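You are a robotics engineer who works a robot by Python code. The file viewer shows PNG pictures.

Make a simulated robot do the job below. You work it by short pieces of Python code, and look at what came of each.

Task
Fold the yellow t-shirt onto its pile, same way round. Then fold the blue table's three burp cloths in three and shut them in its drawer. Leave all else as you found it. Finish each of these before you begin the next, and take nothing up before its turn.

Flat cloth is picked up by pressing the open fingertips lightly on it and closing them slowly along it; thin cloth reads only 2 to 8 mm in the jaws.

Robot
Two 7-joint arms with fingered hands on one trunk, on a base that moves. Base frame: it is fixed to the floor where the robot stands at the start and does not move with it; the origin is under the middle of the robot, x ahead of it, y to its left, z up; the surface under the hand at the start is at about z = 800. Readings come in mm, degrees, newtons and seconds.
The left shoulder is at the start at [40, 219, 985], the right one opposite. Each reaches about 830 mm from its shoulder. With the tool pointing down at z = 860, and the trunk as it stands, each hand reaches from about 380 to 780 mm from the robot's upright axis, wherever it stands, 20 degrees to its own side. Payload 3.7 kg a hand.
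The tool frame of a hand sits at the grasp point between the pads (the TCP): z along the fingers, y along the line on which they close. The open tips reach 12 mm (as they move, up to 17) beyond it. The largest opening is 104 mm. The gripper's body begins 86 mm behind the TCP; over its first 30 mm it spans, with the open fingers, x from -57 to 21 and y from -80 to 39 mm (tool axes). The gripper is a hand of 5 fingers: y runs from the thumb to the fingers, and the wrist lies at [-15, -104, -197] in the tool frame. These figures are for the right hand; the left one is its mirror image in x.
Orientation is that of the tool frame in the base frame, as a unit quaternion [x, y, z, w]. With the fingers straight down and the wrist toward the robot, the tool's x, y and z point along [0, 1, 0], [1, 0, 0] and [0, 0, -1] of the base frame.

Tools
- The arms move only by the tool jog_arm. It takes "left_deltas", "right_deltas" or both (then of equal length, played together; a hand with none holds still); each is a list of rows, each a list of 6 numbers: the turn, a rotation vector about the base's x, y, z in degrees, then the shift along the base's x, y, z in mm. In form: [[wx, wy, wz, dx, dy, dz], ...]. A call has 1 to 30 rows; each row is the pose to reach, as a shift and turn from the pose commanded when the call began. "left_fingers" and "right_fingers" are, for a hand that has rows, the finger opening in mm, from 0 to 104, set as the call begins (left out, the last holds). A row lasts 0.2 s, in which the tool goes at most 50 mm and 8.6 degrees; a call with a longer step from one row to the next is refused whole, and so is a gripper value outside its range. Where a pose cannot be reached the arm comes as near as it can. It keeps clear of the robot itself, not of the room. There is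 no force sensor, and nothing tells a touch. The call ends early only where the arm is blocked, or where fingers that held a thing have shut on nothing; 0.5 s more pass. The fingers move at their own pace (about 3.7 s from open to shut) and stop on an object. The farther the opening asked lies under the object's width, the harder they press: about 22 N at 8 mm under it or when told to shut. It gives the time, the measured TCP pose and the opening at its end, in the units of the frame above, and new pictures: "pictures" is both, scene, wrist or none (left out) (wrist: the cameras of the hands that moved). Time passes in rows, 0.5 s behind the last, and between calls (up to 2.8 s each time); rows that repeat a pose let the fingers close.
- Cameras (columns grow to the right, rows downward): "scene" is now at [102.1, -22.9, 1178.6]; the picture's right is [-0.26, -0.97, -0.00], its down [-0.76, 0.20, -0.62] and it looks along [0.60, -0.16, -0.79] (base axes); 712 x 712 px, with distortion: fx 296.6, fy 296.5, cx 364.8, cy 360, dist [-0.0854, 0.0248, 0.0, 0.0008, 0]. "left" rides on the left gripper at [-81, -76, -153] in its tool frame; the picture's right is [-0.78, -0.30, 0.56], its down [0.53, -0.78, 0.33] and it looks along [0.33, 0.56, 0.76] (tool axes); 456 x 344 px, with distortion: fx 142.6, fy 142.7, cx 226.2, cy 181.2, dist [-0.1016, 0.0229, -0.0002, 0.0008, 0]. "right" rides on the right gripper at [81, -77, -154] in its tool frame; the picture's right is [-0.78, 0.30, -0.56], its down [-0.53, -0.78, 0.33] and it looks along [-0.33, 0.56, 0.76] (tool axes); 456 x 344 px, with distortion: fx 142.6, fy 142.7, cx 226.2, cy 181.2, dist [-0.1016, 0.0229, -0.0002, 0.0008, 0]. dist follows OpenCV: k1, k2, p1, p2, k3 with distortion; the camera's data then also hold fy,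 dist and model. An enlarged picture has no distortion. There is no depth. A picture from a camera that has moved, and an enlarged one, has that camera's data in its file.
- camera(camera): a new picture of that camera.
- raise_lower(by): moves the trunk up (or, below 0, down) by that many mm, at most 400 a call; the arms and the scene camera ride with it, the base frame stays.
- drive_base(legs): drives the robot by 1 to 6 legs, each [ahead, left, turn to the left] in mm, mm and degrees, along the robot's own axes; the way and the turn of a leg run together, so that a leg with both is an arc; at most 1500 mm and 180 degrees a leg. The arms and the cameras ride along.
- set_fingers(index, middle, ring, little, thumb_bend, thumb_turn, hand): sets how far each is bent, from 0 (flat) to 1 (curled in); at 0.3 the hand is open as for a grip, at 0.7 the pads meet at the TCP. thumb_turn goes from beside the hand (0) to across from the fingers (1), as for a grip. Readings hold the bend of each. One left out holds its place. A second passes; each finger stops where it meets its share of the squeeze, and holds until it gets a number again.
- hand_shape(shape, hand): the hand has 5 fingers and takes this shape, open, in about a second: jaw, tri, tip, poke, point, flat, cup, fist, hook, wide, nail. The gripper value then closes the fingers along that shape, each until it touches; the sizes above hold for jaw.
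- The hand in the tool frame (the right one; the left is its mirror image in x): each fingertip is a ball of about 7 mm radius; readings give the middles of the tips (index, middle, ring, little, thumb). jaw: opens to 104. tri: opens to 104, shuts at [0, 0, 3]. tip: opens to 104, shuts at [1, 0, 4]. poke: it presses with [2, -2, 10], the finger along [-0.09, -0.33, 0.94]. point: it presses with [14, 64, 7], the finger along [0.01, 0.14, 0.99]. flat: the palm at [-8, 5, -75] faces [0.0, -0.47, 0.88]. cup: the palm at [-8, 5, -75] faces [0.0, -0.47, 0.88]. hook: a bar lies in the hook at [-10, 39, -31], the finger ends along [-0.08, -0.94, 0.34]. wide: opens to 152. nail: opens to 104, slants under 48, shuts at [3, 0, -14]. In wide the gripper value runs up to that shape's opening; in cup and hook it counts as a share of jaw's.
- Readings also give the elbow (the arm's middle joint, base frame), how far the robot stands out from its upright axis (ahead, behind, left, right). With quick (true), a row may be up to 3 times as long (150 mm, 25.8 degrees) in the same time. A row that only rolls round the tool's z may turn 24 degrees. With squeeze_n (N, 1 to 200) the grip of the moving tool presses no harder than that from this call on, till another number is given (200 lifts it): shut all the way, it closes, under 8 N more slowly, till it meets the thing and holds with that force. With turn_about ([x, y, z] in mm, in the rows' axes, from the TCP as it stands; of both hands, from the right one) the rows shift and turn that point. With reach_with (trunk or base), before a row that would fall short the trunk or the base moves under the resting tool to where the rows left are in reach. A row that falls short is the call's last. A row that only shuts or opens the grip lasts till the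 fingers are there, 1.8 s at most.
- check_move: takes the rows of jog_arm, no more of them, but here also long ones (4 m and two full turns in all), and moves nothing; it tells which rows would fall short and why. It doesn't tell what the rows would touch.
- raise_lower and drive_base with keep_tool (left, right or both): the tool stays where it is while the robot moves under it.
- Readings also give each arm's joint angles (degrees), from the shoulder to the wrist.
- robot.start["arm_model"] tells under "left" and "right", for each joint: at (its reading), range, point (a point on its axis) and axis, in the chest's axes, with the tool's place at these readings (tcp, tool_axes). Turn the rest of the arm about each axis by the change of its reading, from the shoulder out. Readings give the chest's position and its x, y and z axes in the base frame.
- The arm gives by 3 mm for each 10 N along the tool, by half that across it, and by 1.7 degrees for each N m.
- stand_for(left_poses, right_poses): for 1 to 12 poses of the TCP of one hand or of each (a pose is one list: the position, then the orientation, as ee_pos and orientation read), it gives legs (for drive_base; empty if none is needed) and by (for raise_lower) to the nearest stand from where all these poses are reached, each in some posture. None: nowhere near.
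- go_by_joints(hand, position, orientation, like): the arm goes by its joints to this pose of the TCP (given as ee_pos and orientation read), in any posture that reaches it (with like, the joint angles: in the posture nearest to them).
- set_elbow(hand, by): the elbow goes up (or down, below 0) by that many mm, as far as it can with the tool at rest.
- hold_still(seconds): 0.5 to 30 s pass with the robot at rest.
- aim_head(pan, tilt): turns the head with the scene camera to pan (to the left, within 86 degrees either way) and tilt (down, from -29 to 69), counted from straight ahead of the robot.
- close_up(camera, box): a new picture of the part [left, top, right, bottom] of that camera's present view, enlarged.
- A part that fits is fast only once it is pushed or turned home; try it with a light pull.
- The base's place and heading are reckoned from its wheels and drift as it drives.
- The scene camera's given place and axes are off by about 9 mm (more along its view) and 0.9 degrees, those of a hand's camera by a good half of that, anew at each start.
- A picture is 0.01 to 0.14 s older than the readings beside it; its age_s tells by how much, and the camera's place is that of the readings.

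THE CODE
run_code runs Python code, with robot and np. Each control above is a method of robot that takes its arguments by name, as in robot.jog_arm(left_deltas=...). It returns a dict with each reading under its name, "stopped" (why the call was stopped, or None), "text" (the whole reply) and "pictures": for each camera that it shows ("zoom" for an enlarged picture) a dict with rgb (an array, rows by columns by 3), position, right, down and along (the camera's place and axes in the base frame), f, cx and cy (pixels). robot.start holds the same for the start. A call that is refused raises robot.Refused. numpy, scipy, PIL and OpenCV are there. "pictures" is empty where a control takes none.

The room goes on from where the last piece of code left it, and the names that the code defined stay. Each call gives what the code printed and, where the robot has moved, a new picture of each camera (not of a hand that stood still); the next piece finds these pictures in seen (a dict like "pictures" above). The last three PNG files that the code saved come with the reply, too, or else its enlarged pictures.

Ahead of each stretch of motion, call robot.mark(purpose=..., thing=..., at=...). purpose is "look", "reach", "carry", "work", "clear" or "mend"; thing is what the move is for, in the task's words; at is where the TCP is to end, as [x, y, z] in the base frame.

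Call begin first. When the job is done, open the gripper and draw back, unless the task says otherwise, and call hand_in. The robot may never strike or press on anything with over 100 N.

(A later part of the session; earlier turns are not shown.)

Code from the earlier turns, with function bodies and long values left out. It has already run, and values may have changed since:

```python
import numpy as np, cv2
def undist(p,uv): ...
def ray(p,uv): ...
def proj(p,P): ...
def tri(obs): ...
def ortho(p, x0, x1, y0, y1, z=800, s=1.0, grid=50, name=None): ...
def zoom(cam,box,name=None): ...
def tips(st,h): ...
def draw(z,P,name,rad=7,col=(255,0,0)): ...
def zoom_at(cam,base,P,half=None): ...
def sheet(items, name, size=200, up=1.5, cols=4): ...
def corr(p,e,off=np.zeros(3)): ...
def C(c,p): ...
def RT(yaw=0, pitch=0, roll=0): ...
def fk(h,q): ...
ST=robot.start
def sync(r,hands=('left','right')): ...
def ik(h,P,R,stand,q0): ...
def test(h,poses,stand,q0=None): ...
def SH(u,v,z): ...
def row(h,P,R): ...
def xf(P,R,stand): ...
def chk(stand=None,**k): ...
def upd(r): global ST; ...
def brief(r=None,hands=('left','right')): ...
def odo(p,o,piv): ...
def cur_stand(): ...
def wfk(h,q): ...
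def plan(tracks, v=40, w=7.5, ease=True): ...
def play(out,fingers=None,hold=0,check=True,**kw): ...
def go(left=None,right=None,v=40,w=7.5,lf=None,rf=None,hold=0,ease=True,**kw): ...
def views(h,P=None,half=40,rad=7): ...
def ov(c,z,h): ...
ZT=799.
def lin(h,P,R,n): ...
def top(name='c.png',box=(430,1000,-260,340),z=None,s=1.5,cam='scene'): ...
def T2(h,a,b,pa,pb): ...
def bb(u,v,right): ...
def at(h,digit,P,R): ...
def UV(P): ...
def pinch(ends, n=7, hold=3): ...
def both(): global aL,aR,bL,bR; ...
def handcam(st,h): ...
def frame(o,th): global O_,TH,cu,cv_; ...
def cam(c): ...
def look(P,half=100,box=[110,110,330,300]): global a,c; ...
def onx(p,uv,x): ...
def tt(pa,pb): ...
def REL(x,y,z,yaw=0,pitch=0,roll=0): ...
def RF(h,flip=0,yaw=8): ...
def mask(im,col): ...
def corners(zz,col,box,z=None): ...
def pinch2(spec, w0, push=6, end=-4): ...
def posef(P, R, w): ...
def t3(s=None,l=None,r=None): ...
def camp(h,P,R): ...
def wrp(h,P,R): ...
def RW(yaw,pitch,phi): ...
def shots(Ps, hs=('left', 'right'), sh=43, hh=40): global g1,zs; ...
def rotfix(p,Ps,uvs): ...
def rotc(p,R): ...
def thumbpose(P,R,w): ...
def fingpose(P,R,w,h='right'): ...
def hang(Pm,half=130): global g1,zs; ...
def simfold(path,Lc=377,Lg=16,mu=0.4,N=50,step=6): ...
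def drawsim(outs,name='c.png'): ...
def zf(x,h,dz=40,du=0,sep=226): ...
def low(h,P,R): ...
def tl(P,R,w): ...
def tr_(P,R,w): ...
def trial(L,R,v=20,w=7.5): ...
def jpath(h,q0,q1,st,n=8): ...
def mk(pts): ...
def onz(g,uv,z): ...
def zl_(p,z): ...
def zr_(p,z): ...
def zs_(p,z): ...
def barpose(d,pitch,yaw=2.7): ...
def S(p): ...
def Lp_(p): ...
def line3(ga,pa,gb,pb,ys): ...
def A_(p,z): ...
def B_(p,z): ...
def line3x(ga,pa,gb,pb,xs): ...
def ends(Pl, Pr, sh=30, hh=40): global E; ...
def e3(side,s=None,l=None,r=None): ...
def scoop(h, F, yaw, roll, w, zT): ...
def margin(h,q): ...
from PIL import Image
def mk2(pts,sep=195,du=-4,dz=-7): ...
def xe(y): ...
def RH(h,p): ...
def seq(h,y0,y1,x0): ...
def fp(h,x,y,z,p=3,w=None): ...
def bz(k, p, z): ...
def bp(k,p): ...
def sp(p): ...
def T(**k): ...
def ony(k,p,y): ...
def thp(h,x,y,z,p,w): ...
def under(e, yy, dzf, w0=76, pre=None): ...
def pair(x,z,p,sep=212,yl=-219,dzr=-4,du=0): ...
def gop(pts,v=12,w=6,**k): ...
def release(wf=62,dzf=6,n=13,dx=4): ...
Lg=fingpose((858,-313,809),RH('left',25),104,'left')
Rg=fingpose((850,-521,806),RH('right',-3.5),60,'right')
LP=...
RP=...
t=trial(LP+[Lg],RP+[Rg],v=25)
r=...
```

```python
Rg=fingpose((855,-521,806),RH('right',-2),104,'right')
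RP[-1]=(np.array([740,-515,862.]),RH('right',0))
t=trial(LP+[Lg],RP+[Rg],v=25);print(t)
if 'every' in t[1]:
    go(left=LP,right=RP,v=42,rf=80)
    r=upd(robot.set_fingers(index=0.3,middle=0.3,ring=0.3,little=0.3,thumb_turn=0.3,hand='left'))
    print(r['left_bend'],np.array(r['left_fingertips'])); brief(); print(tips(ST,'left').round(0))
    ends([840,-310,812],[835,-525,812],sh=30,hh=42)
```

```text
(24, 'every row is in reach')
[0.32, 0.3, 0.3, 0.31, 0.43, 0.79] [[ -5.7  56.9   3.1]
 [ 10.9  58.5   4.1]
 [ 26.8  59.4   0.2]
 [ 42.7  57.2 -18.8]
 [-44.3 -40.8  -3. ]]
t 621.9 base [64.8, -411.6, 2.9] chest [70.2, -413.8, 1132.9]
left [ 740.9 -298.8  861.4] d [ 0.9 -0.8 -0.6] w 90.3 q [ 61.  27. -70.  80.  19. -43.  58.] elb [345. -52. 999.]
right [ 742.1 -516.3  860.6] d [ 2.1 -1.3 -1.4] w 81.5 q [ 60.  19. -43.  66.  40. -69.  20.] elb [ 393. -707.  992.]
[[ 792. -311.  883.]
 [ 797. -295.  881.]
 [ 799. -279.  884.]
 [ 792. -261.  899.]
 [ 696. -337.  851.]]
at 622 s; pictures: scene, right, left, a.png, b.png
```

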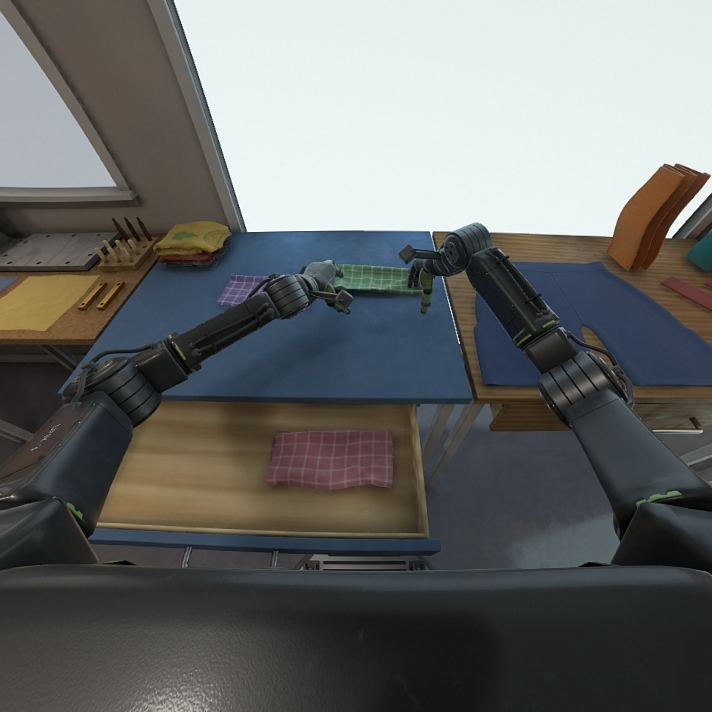

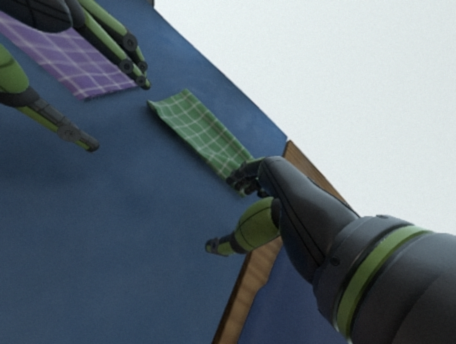

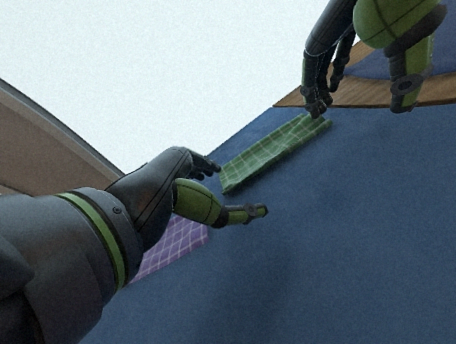

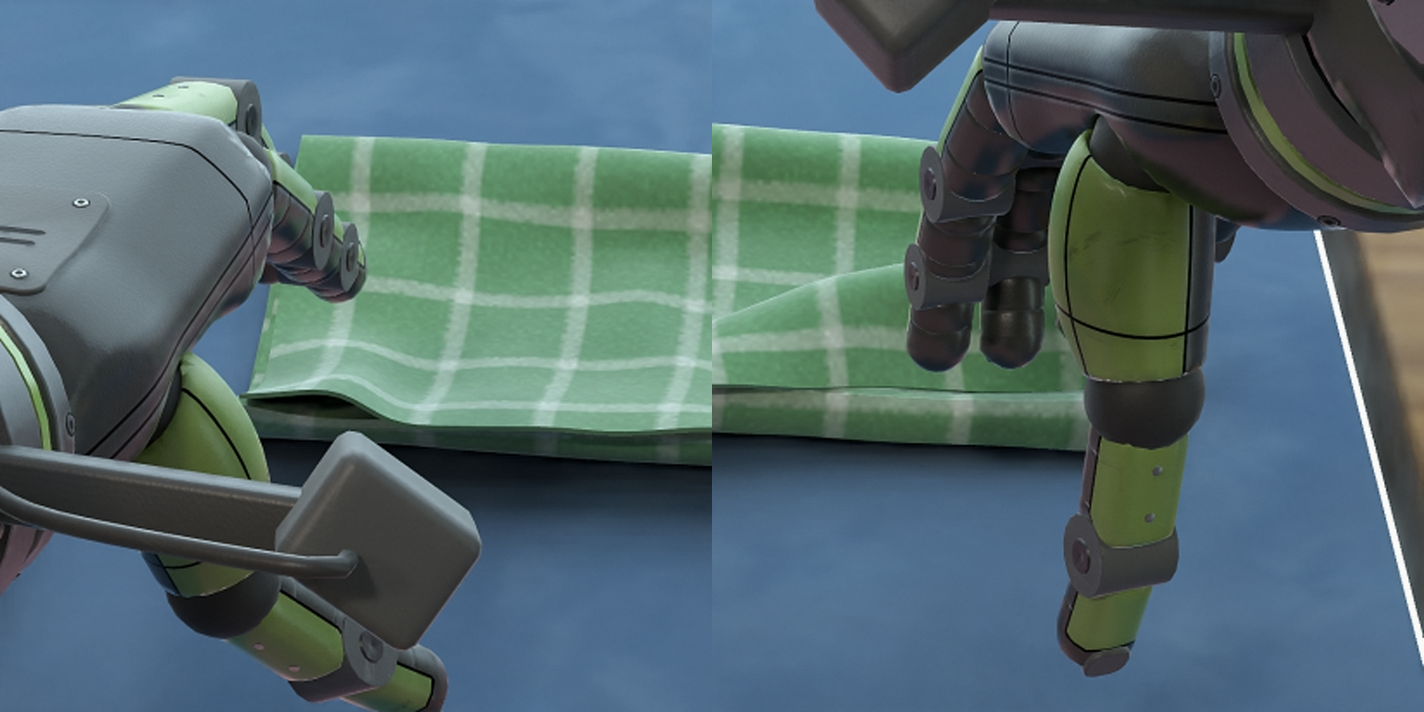

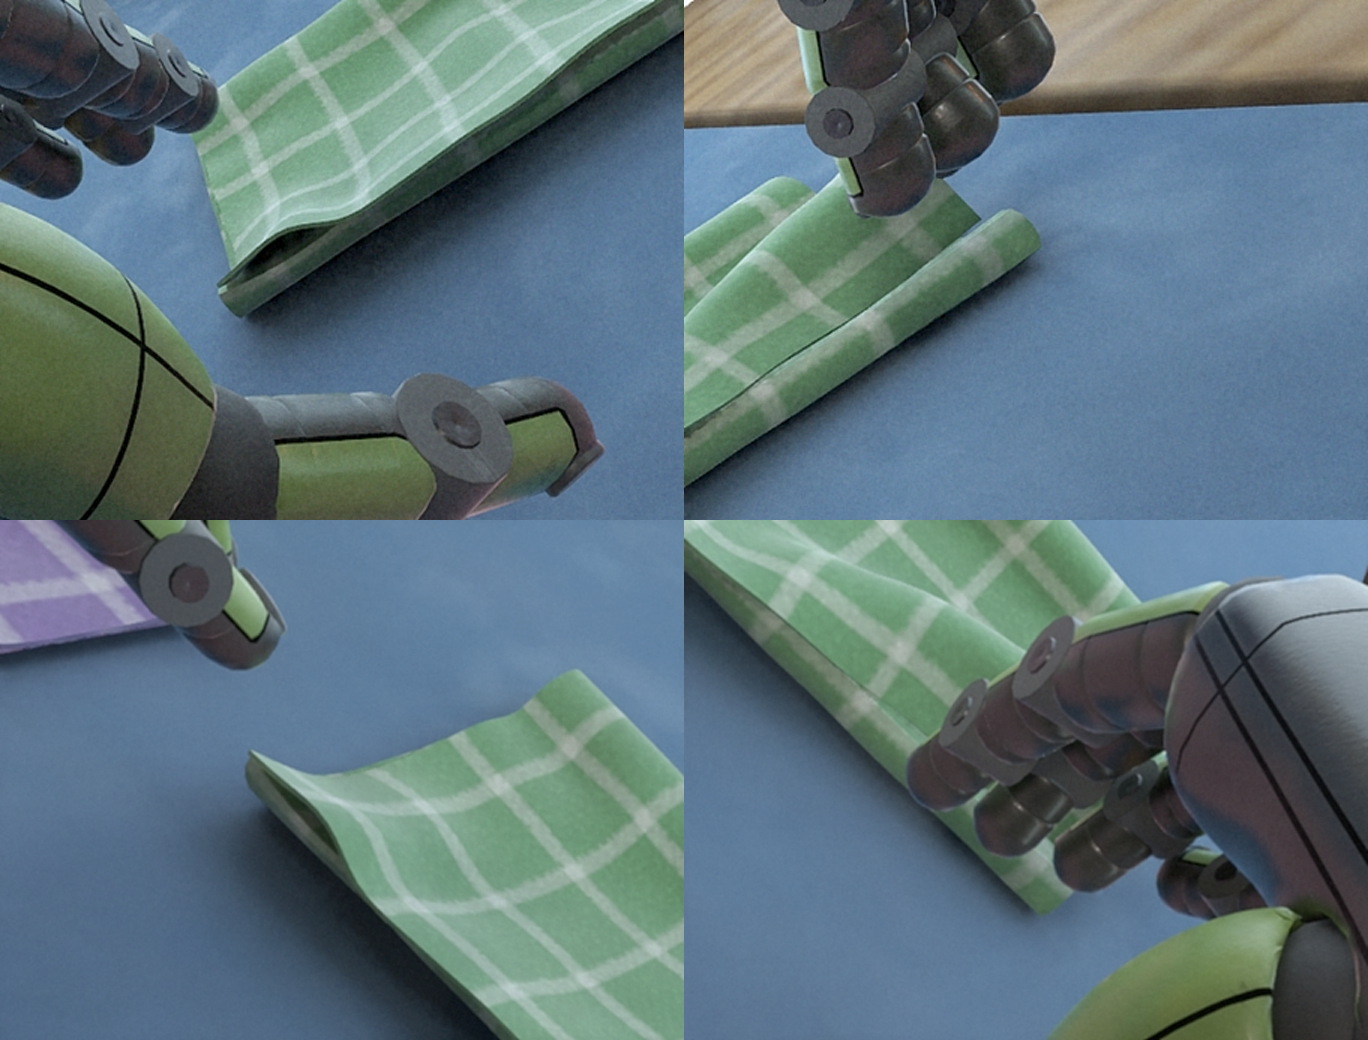

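```python
r=robot.camera(camera='left'); print([k for k in r if k!='pictures']); print(r['text'][:1500])
print('L fold end',e3('l',s=(243,412),l=(228,305),r=(250,775)))
print('L s2c1',e3('l',s=(337,342),l=(268,203),r=(423,810)))
print('L s3c1',e3('l',s=(345,283),l=(258,160),r=(490,790)))
print('R fold c8',e3('r',s=(955,405),l=(868,322),r=(952,800)))
print('R s1c7',e3('r',s=(835,343),l=(708,368),r=(900,655)))
print('R idx',e3('r',s=(938,342),l=(897,180),r=(940,778)),tips(ST,'right')[0])
print('L idx',e3('l',s=(340,280),l=(190,108),r=(245,638)),tips(ST,'left')[0])
```

```text
['stopped', 'text', 'taken']
taken
L fold end (array([ 835.9, -282.6,  804.7]), [1.5, 5.6, 5.8])
L s2c1 (array([ 869.3, -302.8,  802.4]), [0.1, 6.9, 6.9])
L s3c1 (array([ 892.1, -304. ,  803.2]), [1.6, 7.0, 8.0])
R fold c8 (array([ 828.6, -504.7,  808.4]), [1.7, 6.7, 8.3])
R s1c7 (array([ 849.3, -474.5,  810.5]), [0.4, 6.8, 6.6])
R idx (array([ 790.2, -492.1,  856.9]), [0.2, 4.9, 5.0]) [ 786.4 -499.8  856.9]
L idx (array([ 800.7, -314.5,  871.7]), [1.2, 5.7, 4.6]) [ 792.5 -311.2  883. ]
at 622 s; pictures: none, as the robot has not moved
```

```python
Lg=fingpose((860,-311,810),RH('left',25),104,'left'); Rg=fingpose((849,-521,806),RH('right',-2),104,'right')
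print(robot.check_move(left_deltas=[row('left',*Lg)],right_deltas=[row('right',*Rg)])['text'])
c=C('left',robot.camera(camera='left')['pictures']['left']) if False else None
b=cam('left'); Image.fromarray(b['rgb']).resize((912,688)).save('b.png')
```

```text
every row is in reach
left fingertips at the last pose, as now bent (base frame): [[857.0, -319.0, 810.0], [862.0, -303.0, 809.0], [864.0, -287.0, 811.0], [856.0, -268.0, 826.0], [761.0, -344.0, 777.0]]
right fingertips at the last pose, as now bent (base frame): [[837.0, -516.0, 806.0], [840.0, -533.0, 805.0], [844.0, -549.0, 807.0], [847.0, -564.0, 820.0], [746.0, -543.0, 810.0]]
at 622 s; pictures: scene, b.png
```

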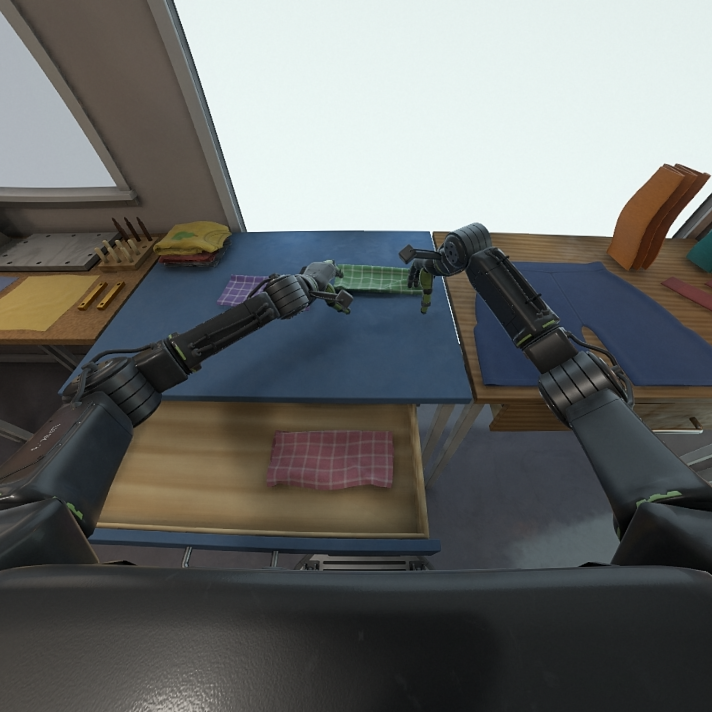

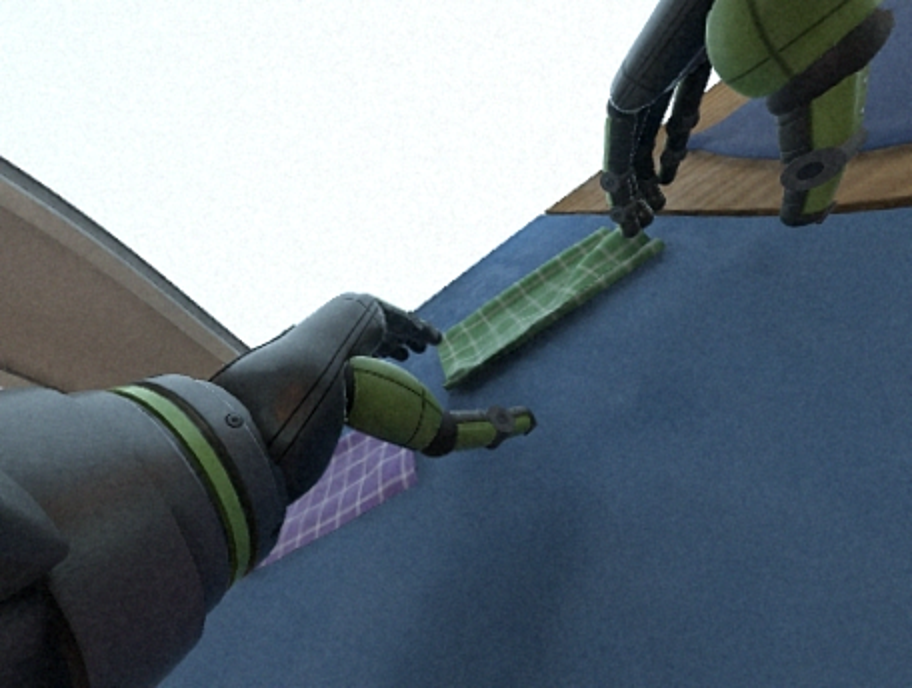

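```python
r=upd(robot.set_fingers(thumb_turn=0.0,hand='left'))
print(r['left_bend'],np.array(r['left_fingertips'])); print(r['text'][:600])
print(robot.check_move(left_deltas=[row('left',*Lg)],right_deltas=[row('right',*Rg)])['text'])
```

```text
[0.3, 0.3, 0.3, 0.31, 0.44, 0.94] [[ -6.6  58.    3.3]
 [ 10.9  58.5   4.1]
 [ 26.8  59.4   0.2]
 [ 42.7  57.2 -18.8]
 [-25.8 -40.8   0.7]]
time_s: 623.2
left_ee_pos: [740.9, -298.7, 861.4]
left_orientation: [0.737, 0.638, 0.11, 0.191]
left_grip_width: 86.1
left_shape: fingers
left_bend: [0.3, 0.3, 0.3, 0.31, 0.44, 0.94]
left_fingertips: [[-6.6, 58.0, 3.3], [10.9, 58.5, 4.1], [26.8, 59.4, 0.2], [42.7, 57.2, -18.8], [-25.8, -40.8, 0.7]]
left_joint angles: [61.0, 27.0, -69.5, 79.8, 18.6, -42.9, 58.3]
left_elbow: [345.2, -52.0, 998.9]
right_ee_pos: [742.1, -516.3, 860.6]
right_orientation: [0.62, 0.784, 0.028, -0.035]
right_grip_width: 81.5
right_shape: jaw
right_bend: [0.39, 0.39, 0.4, 0.41, 0.38, 0.99]
right_fingertips: [[5.5, 46.9
every row is in reach
left fingertips at the last pose, as now bent (base frame): [[858.0, -319.0, 811.0], [862.0, -303.0, 809.0], [864.0, -287.0, 811.0], [856.0, -268.0, 826.0], [765.0, -328.0, 772.0]]
right fingertips at the last pose, as now bent (base frame): [[837.0, -516.0, 806.0], [840.0, -533.0, 805.0], [844.0, -549.0, 807.0], [847.0, -564.0, 820.0], [746.0, -543.0, 810.0]]
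at 623 s; pictures: scene, left
```

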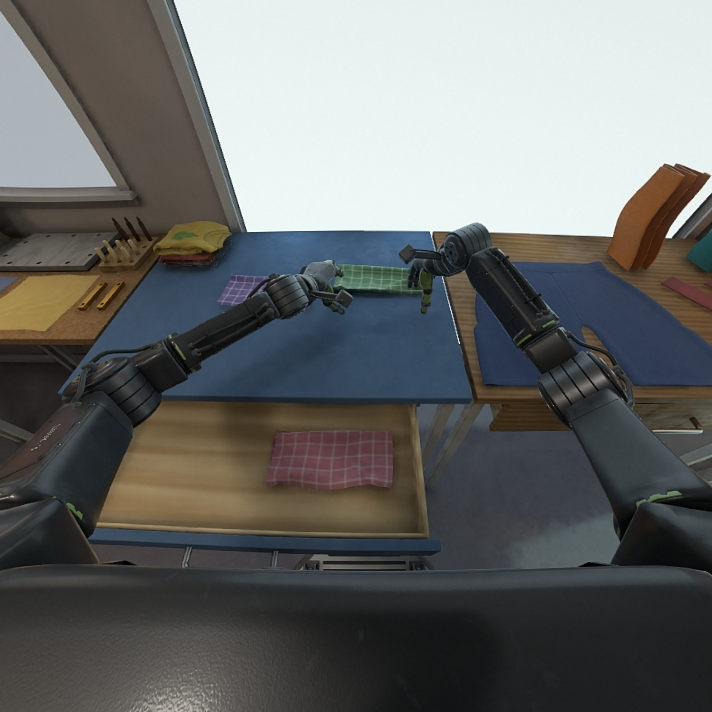

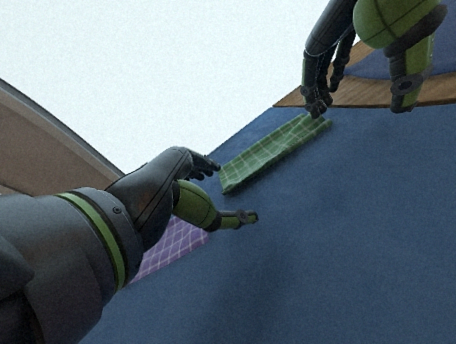

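```python
r=upd(robot.hand_shape(shape='flat',hand='left'))
print(r['left_bend'],np.array(r['left_fingertips'])); print(tips(ST,'left').round(0))
```

```text
[0.04, 0.03, 0.03, 0.05, 0.33, 0.06] [[-10.9  90.9 -17.9]
 [ 11.1 101.8 -15.5]
 [ 32.3  94.3 -21.2]
 [ 52.4  72.1 -31.4]
 [-46.4  53.3 -46.7]]
[[ 814. -317.  917.]
 [ 828. -297.  918.]
 [ 822. -275.  918.]
 [ 801. -251.  916.]
 [ 762. -344.  930.]]
at 624 s; pictures: scene, left
```

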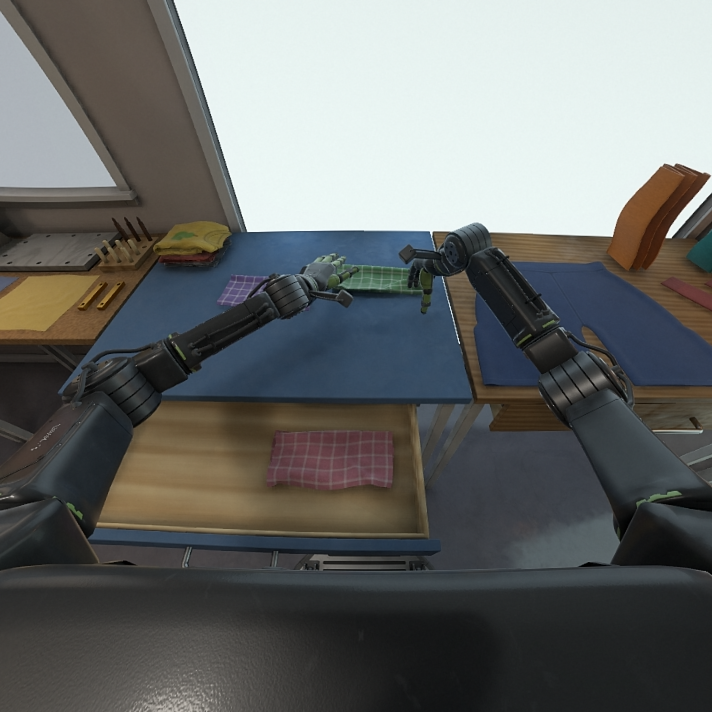

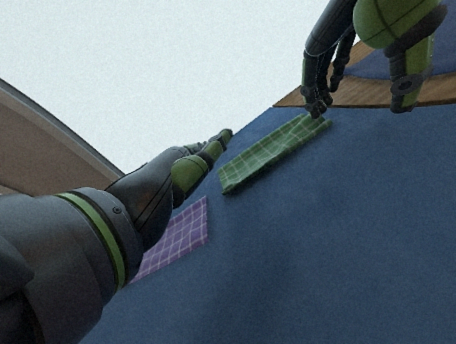

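```python
FT=np.array([0,96.3,-16.7])
def flat(x,y,z,p=3): 
    R=RT(-7,p,-3); return (np.array([x,y,z],float)-R.apply(FT),R)
P,R=flat(863,-313,810); print((P+R.apply(np.array(ST['left_fingertips']))).round(1))
def fr(x,y,z,p=-2): return fingpose((x,y,z),RH('right',p),104,'right')
Lp=[flat(850,-310,875,12),flat(863,-313,836),flat(863,-313,824)]
Rp=[fr(835,-519,852),fr(849,-521,836),fr(849,-521,822)]
out=plan({'left':Lp,'right':Rp},16,6,True)
out['left']+=[flat(863,-313,z) for z in (818,813,810)]; out['right']+=[fr(849,-521,z) for z in (815,810,807)]
play(out,{'right':104})
brief(); print(tips(ST,'left').round(1)); print(tips(ST,'right').round(1)); print(ST['left_bend'],ST['right_bend'])
ends([845,-310,810],[838,-525,810],sh=28,hh=42)
```

```text
[[ 856.2 -323.1  811.5]
 [ 869.9 -302.7  808.5]
 [ 864.8 -280.5  812.7]
 [ 844.9 -257.3  820.7]
 [ 813.2 -352.   840.1]]
t 627.4 base [64.8, -411.6, 2.9] chest [71.0, -413.9, 1133.1]
left [ 769.4 -302.9  787.4] d [ 1.1 -0.6 -0.9] w 0.0 q [ 69.   9. -73.  41.  51. -45.  28.] elb [ 390. -147. 1025.]
right [ 792.  -532.8  812.2] d [ 0.7 -0.4 -1. ] w 97.2 q [ 66.  10. -42.  34.  44. -56.   4.] elb [ 415. -654. 1021.]
[[ 859.2 -323.7  813.1]
 [ 875.  -303.8  811.9]
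 [ 867.9 -282.2  814.5]
 [ 850.  -255.8  825. ]
 [ 818.8 -346.8  839.3]]
[[ 847.1 -515.   808. ]
 [ 853.4 -529.9  806.3]
 [ 855.6 -546.6  807.7]
 [ 855.3 -564.   823.1]
 [ 733.5 -545.6  813.7]]
[0.01, 0.0, 0.0, 0.0, 0.71, 0.0] [0.31, 0.3, 0.3, 0.34, 0.34, 0.97]
at 630 s; pictures: scene, right, left, a.png, b.png
```

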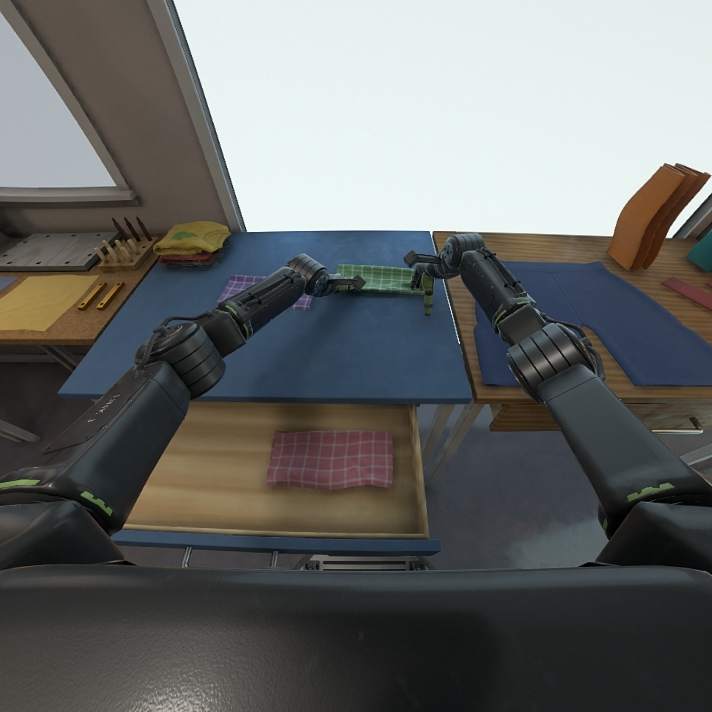

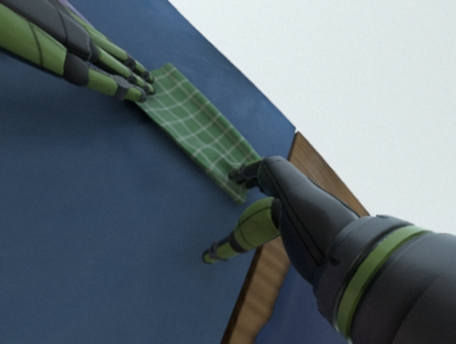

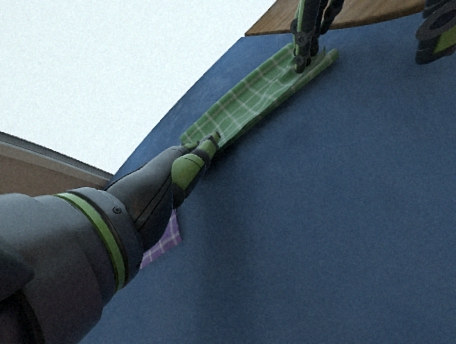

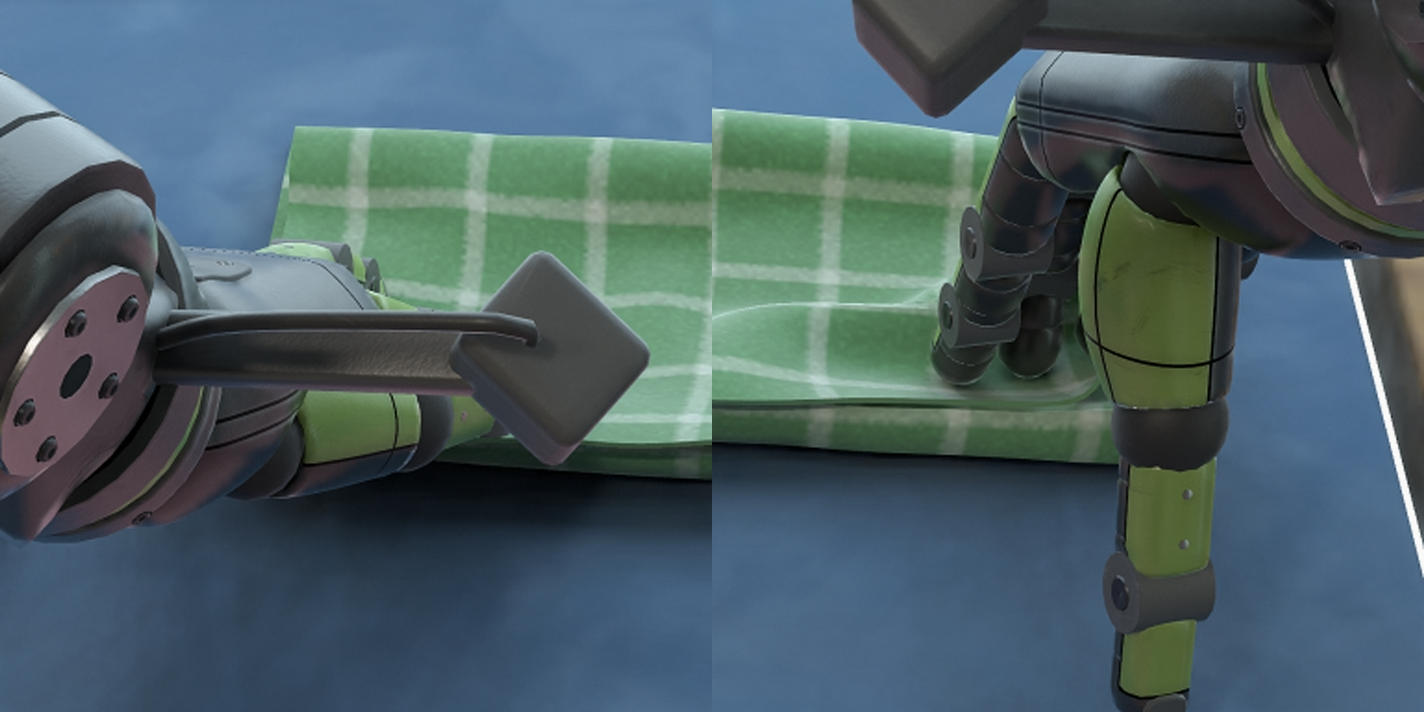

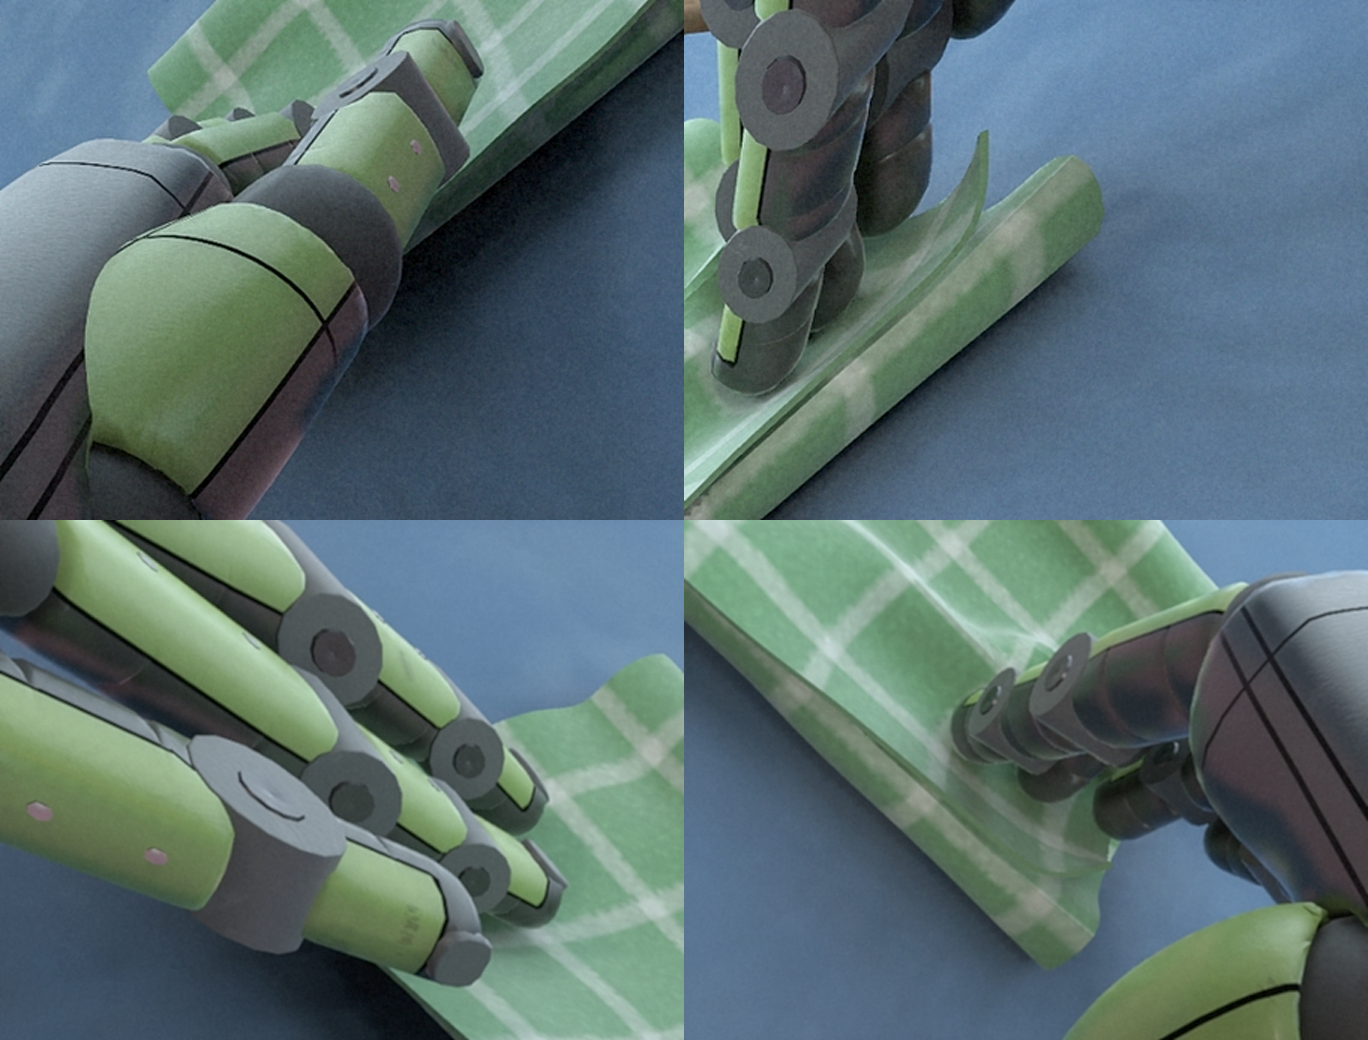

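```python
play({'left':[flat(863,-313,808),flat(863,-313,806)],'right':[fr(849,-521,805),fr(849,-521,804)]})
brief(); print(tips(ST,'left').round(1)); print(tips(ST,'right').round(1)); print(ST['left_bend'],ST['right_bend'])
```

```text
t 632.6 base [64.8, -411.6, 2.9] chest [70.3, -414.1, 1133.1]
left [ 769.3 -302.9  783.9] d [ 1.  -0.6 -0.4] w 0.0 q [ 69.   8. -73.  40.  51. -44.  28.] elb [ 390. -150. 1024.]
right [ 792.5 -532.9  810.8] d [ 1.2 -0.5  0.6] w 97.9 q [ 66.  10. -42.  33.  44. -55.   4.] elb [ 415. -654. 1021.]
[[ 858.1 -323.9  808.3]
 [ 874.9 -303.8  808.4]
 [ 867.8 -282.2  811. ]
 [ 849.9 -255.8  821.5]
 [ 818.7 -346.8  835.8]]
[[ 847.6 -515.1  806.9]
 [ 851.7 -530.   803.9]
 [ 856.1 -546.7  806.7]
 [ 855.7 -564.1  822.1]
 [ 734.  -545.7  811.9]]
[0.02, 0.0, 0.0, 0.0, 0.71, 0.0] [0.31, 0.3, 0.3, 0.34, 0.34, 0.97]
at 633 s; pictures: scene, left
```

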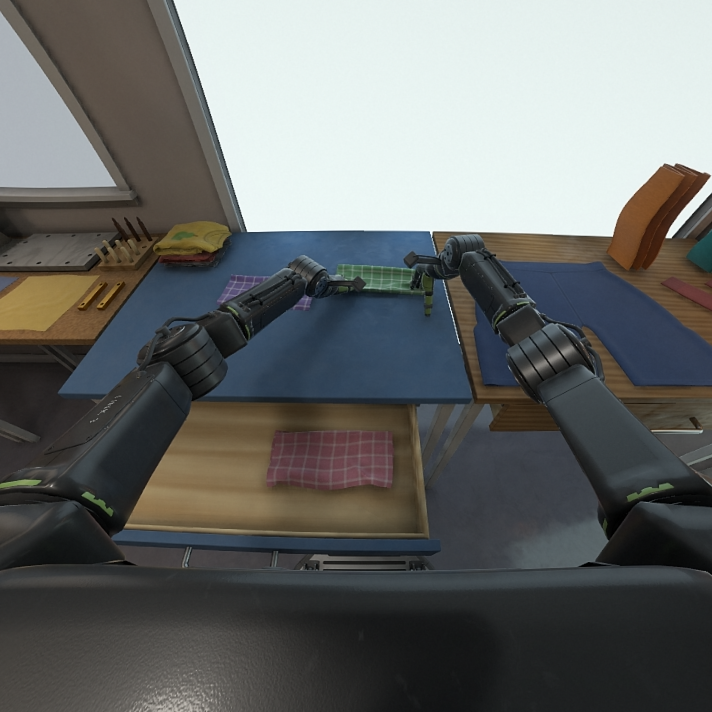

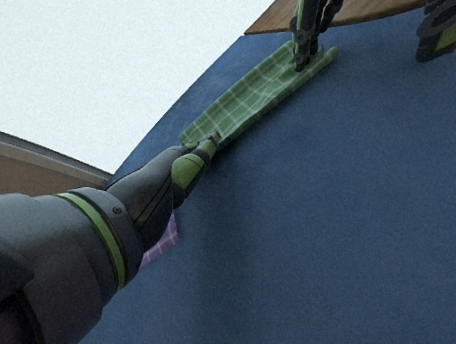

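```python
q0={'left':np.array([863,-313.]),'right':np.array([849,-521.])}
eL,eR=480,488.5
q3={'left':np.array([eL+4+5,-221.]),'right':None}
sepg=np.linalg.norm(q0['left']-q0['right'])
xr=eR+5; q3['right']=np.array([xr,-221-np.sqrt(sepg**2-(xr-q3['left'][0])**2)]); print(sepg,q3)
def towpath(u):
    # u 0..1 along x; the sideways shift comes once the packet is past the purple one
    sy=np.interp(u,[0,.45,.62,.95,1],[0,.12,.35,1,1])
    return {h:np.array([q0[h][0]+(q3[h][0]-q0[h][0])*u,q0[h][1]+(q3[h][1]-q0[h][1])*sy]) for h in q0}
def towrows(us,zl=804.3,zr=804):
    return {'left':[flat(*towpath(u)['left'],zl) for u in us],'right':[fr(*towpath(u)['right'],zr) for u in us]}
o=towrows(np.linspace(0,1,24)); print(robot.check_move(**{h+'_deltas':[row(h,*q) for q in o[h]] for h in o})['text'][:700])
robot.mark(purpose='carry',thing='green burp cloth',at=[400,-212,784])
play(towrows([0,.01,.035,.07,.11,.145,.16]))
brief(); print(tips(ST,'left').round(1)); print(tips(ST,'right').round(1)); print(ST['left_bend'],ST['right_bend'])
ends([790,-305,810],[783,-520,810],sh=30,hh=45)
```

```text
208.47062143141417 {'left': array([ 489., -221.]), 'right': array([ 493.5, -429.4])}
every row is in reach
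left fingertips at the last pose, as now bent (base frame): [[485.0, -232.0, 808.0], [501.0, -212.0, 807.0], [494.0, -189.0, 809.0], [476.0, -163.0, 819.0], [443.0, -254.0, 834.0]]
right fingertips at the last pose, as now bent (base frame): [[491.0, -422.0, 805.0], [497.0, -438.0, 802.0], [501.0, -455.0, 805.0], [500.0, -472.0, 821.0], [379.0, -455.0, 810.0]]
t 636.7 base [64.8, -411.6, 2.9] chest [69.8, -413.8, 1133.7]
left [ 709.  -299.   782.9] d [ 0.5 -0.7  0.3] w 0.0 q [ 65.  21. -76.  67.  42. -51.  45.] elb [ 365.  -82. 1010.]
right [ 735.7 -529.4  810.7] d [ 1.3 -0.9  0.5] w 97.9 q [ 56.  20. -44.  63.  40. -64.  19.] elb [ 382. -711.  976.]
[[ 798.  -320.8  810. ]
 [ 814.5 -300.   807.8]
 [ 807.3 -278.4  810.5]
 [ 789.4 -252.   821.1]
 [ 758.2 -343.1  834.9]]
[[ 790.9 -511.6  807. ]
 [ 796.8 -526.5  804.5]
 [ 799.3 -543.2  806.9]
 [ 798.9 -560.6  822.4]
 [ 677.2 -542.2  811.6]]
[0.01, 0.0, 0.0, 0.0, 0.71, 0.0] [0.31, 0.3, 0.3, 0.33, 0.34, 0.97]
at 639 s; pictures: scene, right, left, a.png, b.png
```

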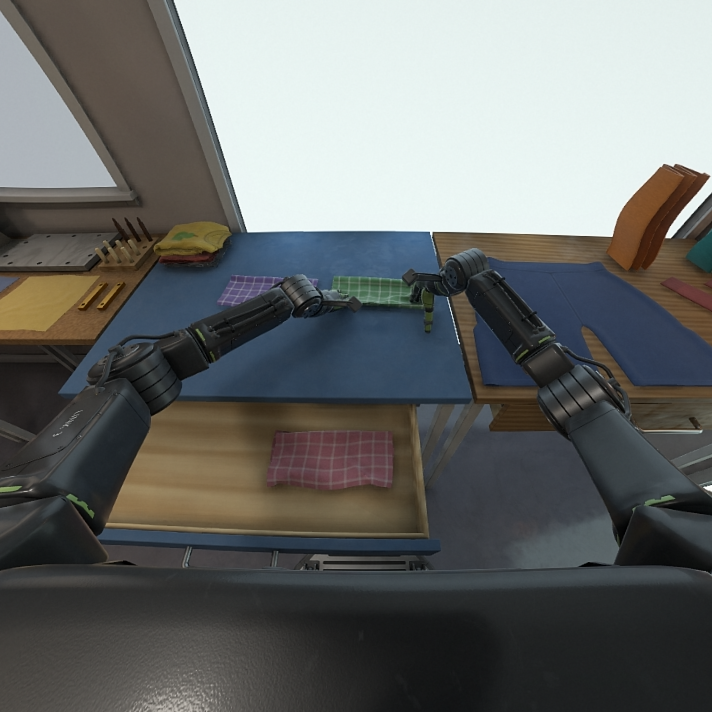

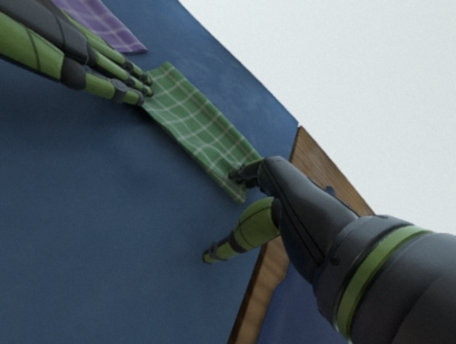

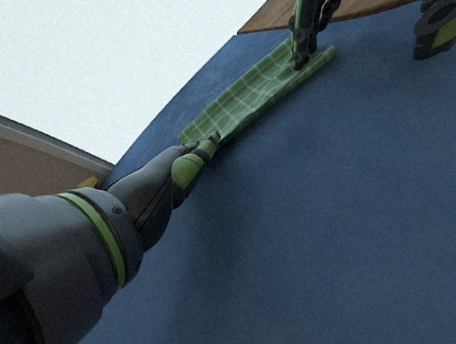

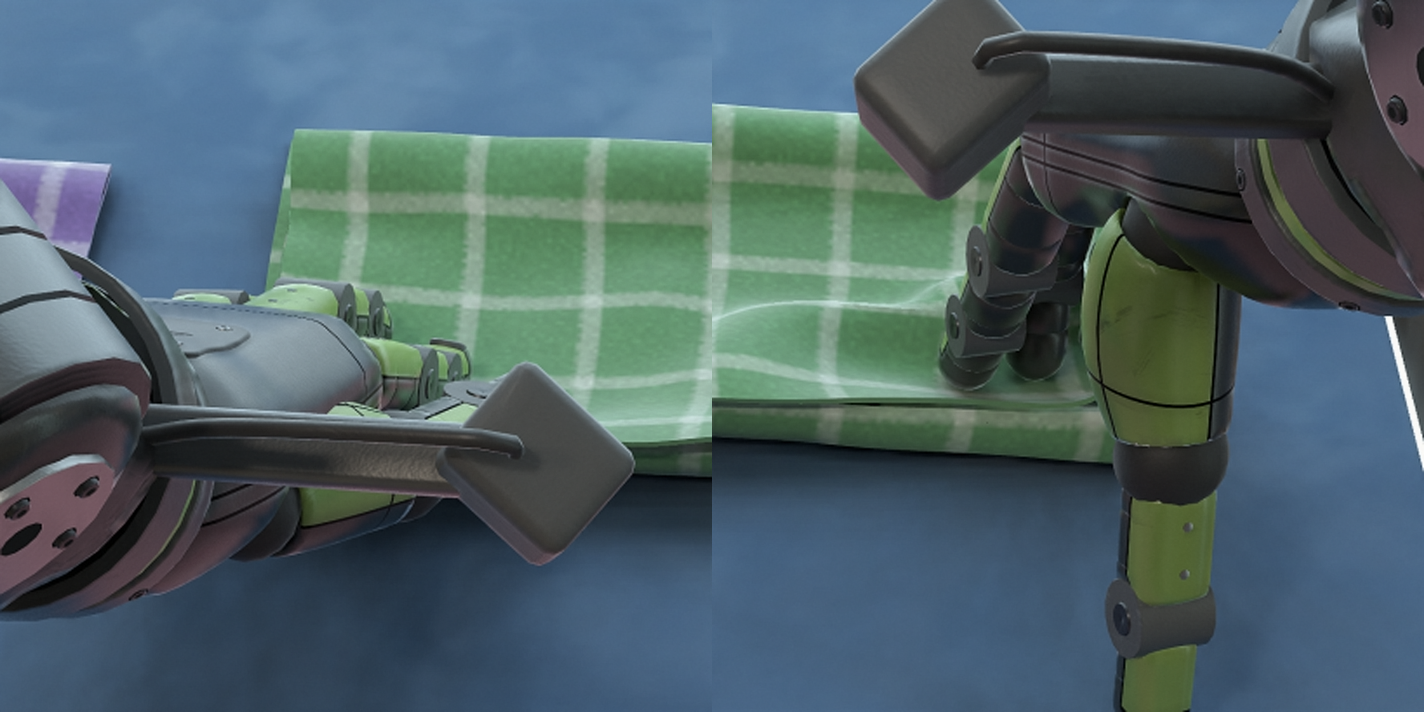

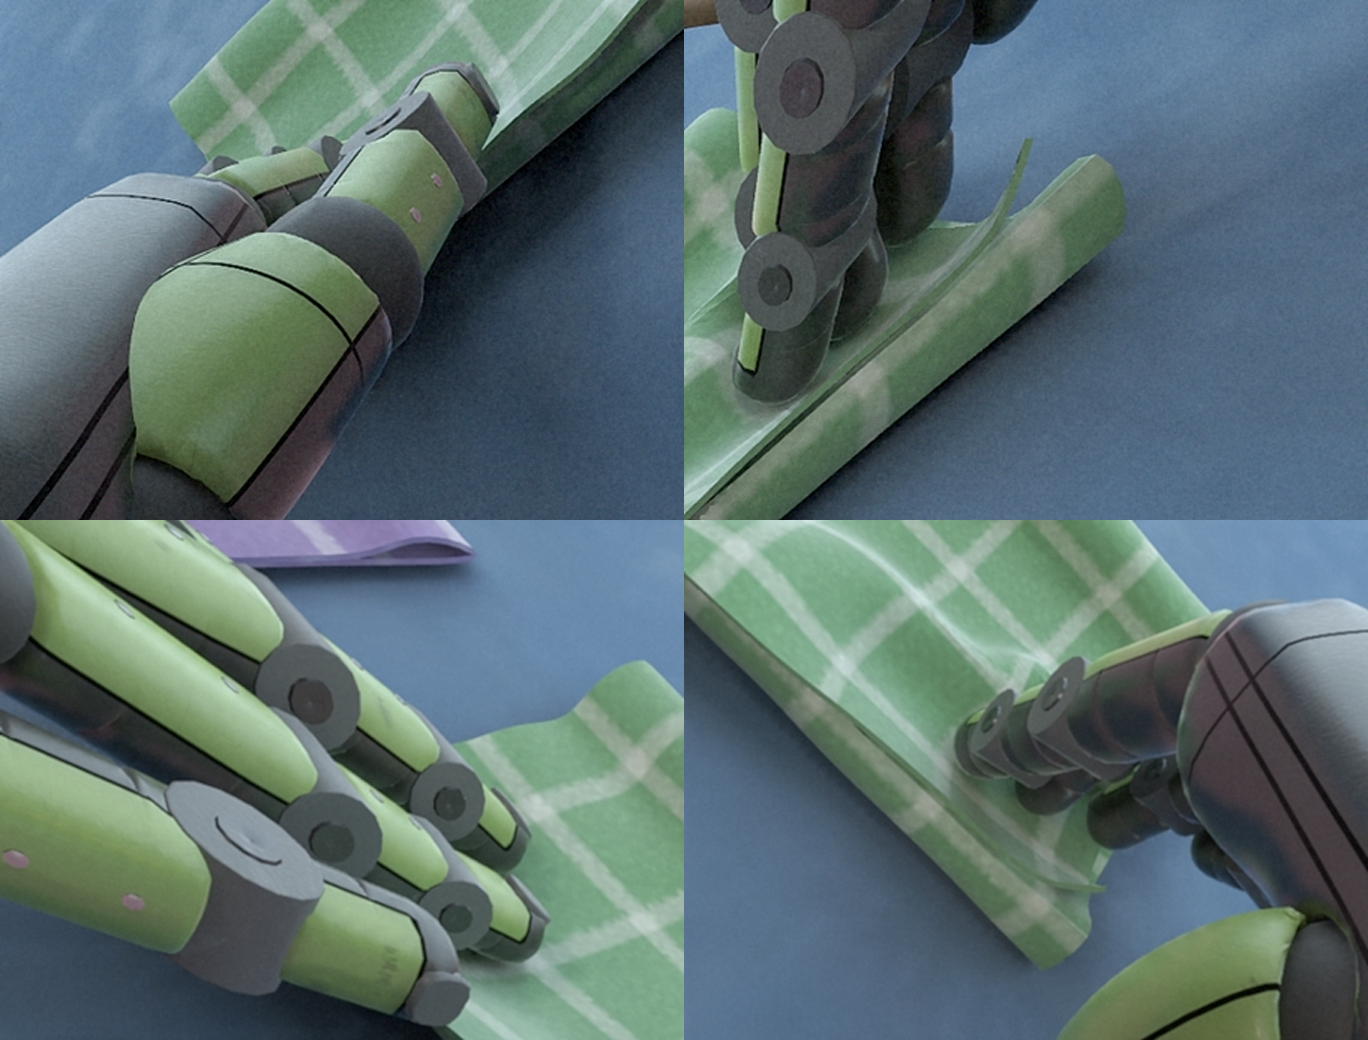

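```python
us=0.16+np.cumsum([.02,.05,.065,.065,.065,.065,.06,.055,.05,.05,.05,.05,.05,.04,.035,.015])
print(us[-1])
play(towrows(us))
brief(); print(tips(ST,'left').round(1)); print(tips(ST,'right').round(1)); print(ST['left_bend'],ST['right_bend'])
ends([490,-220,810],[492,-430,810],sh=36,hh=50)
hang([520,-320,810],100)
```

```text
0.9450000000000003
t 644.6 base [64.8, -411.6, 2.9] chest [67.2, -413.0, 1133.2]
left [ 415.2 -211.5  783. ] d [ 0.3 -0.3  0.4] w 0.0 q [ 42.  65. -79. 137.  15. -64.  74.] elb [ 185.   91. 1024.]
right [ 455.8 -441.8  811.1] d [ 0.5 -0.   0.9] w 97.0 q [ 30.  27. -54. 127.  17. -94.  55.] elb [ 283. -750.  889.]
[[ 504.3 -232.9  808.9]
 [ 521.6 -212.8  809. ]
 [ 513.5 -191.1  810.9]
 [ 495.7 -164.7  821.3]
 [ 464.2 -255.6  835.2]]
[[ 510.8 -423.5  807.4]
 [ 515.  -438.7  804.3]
 [ 519.6 -455.1  807.4]
 [ 520.  -472.3  823.9]
 [ 397.4 -455.1  812. ]]
[0.03, 0.0, 0.0, 0.0, 0.71, 0.0] [0.31, 0.31, 0.3, 0.33, 0.34, 0.97]
at 648 s; pictures: scene, right, left, b.png, a.png
```

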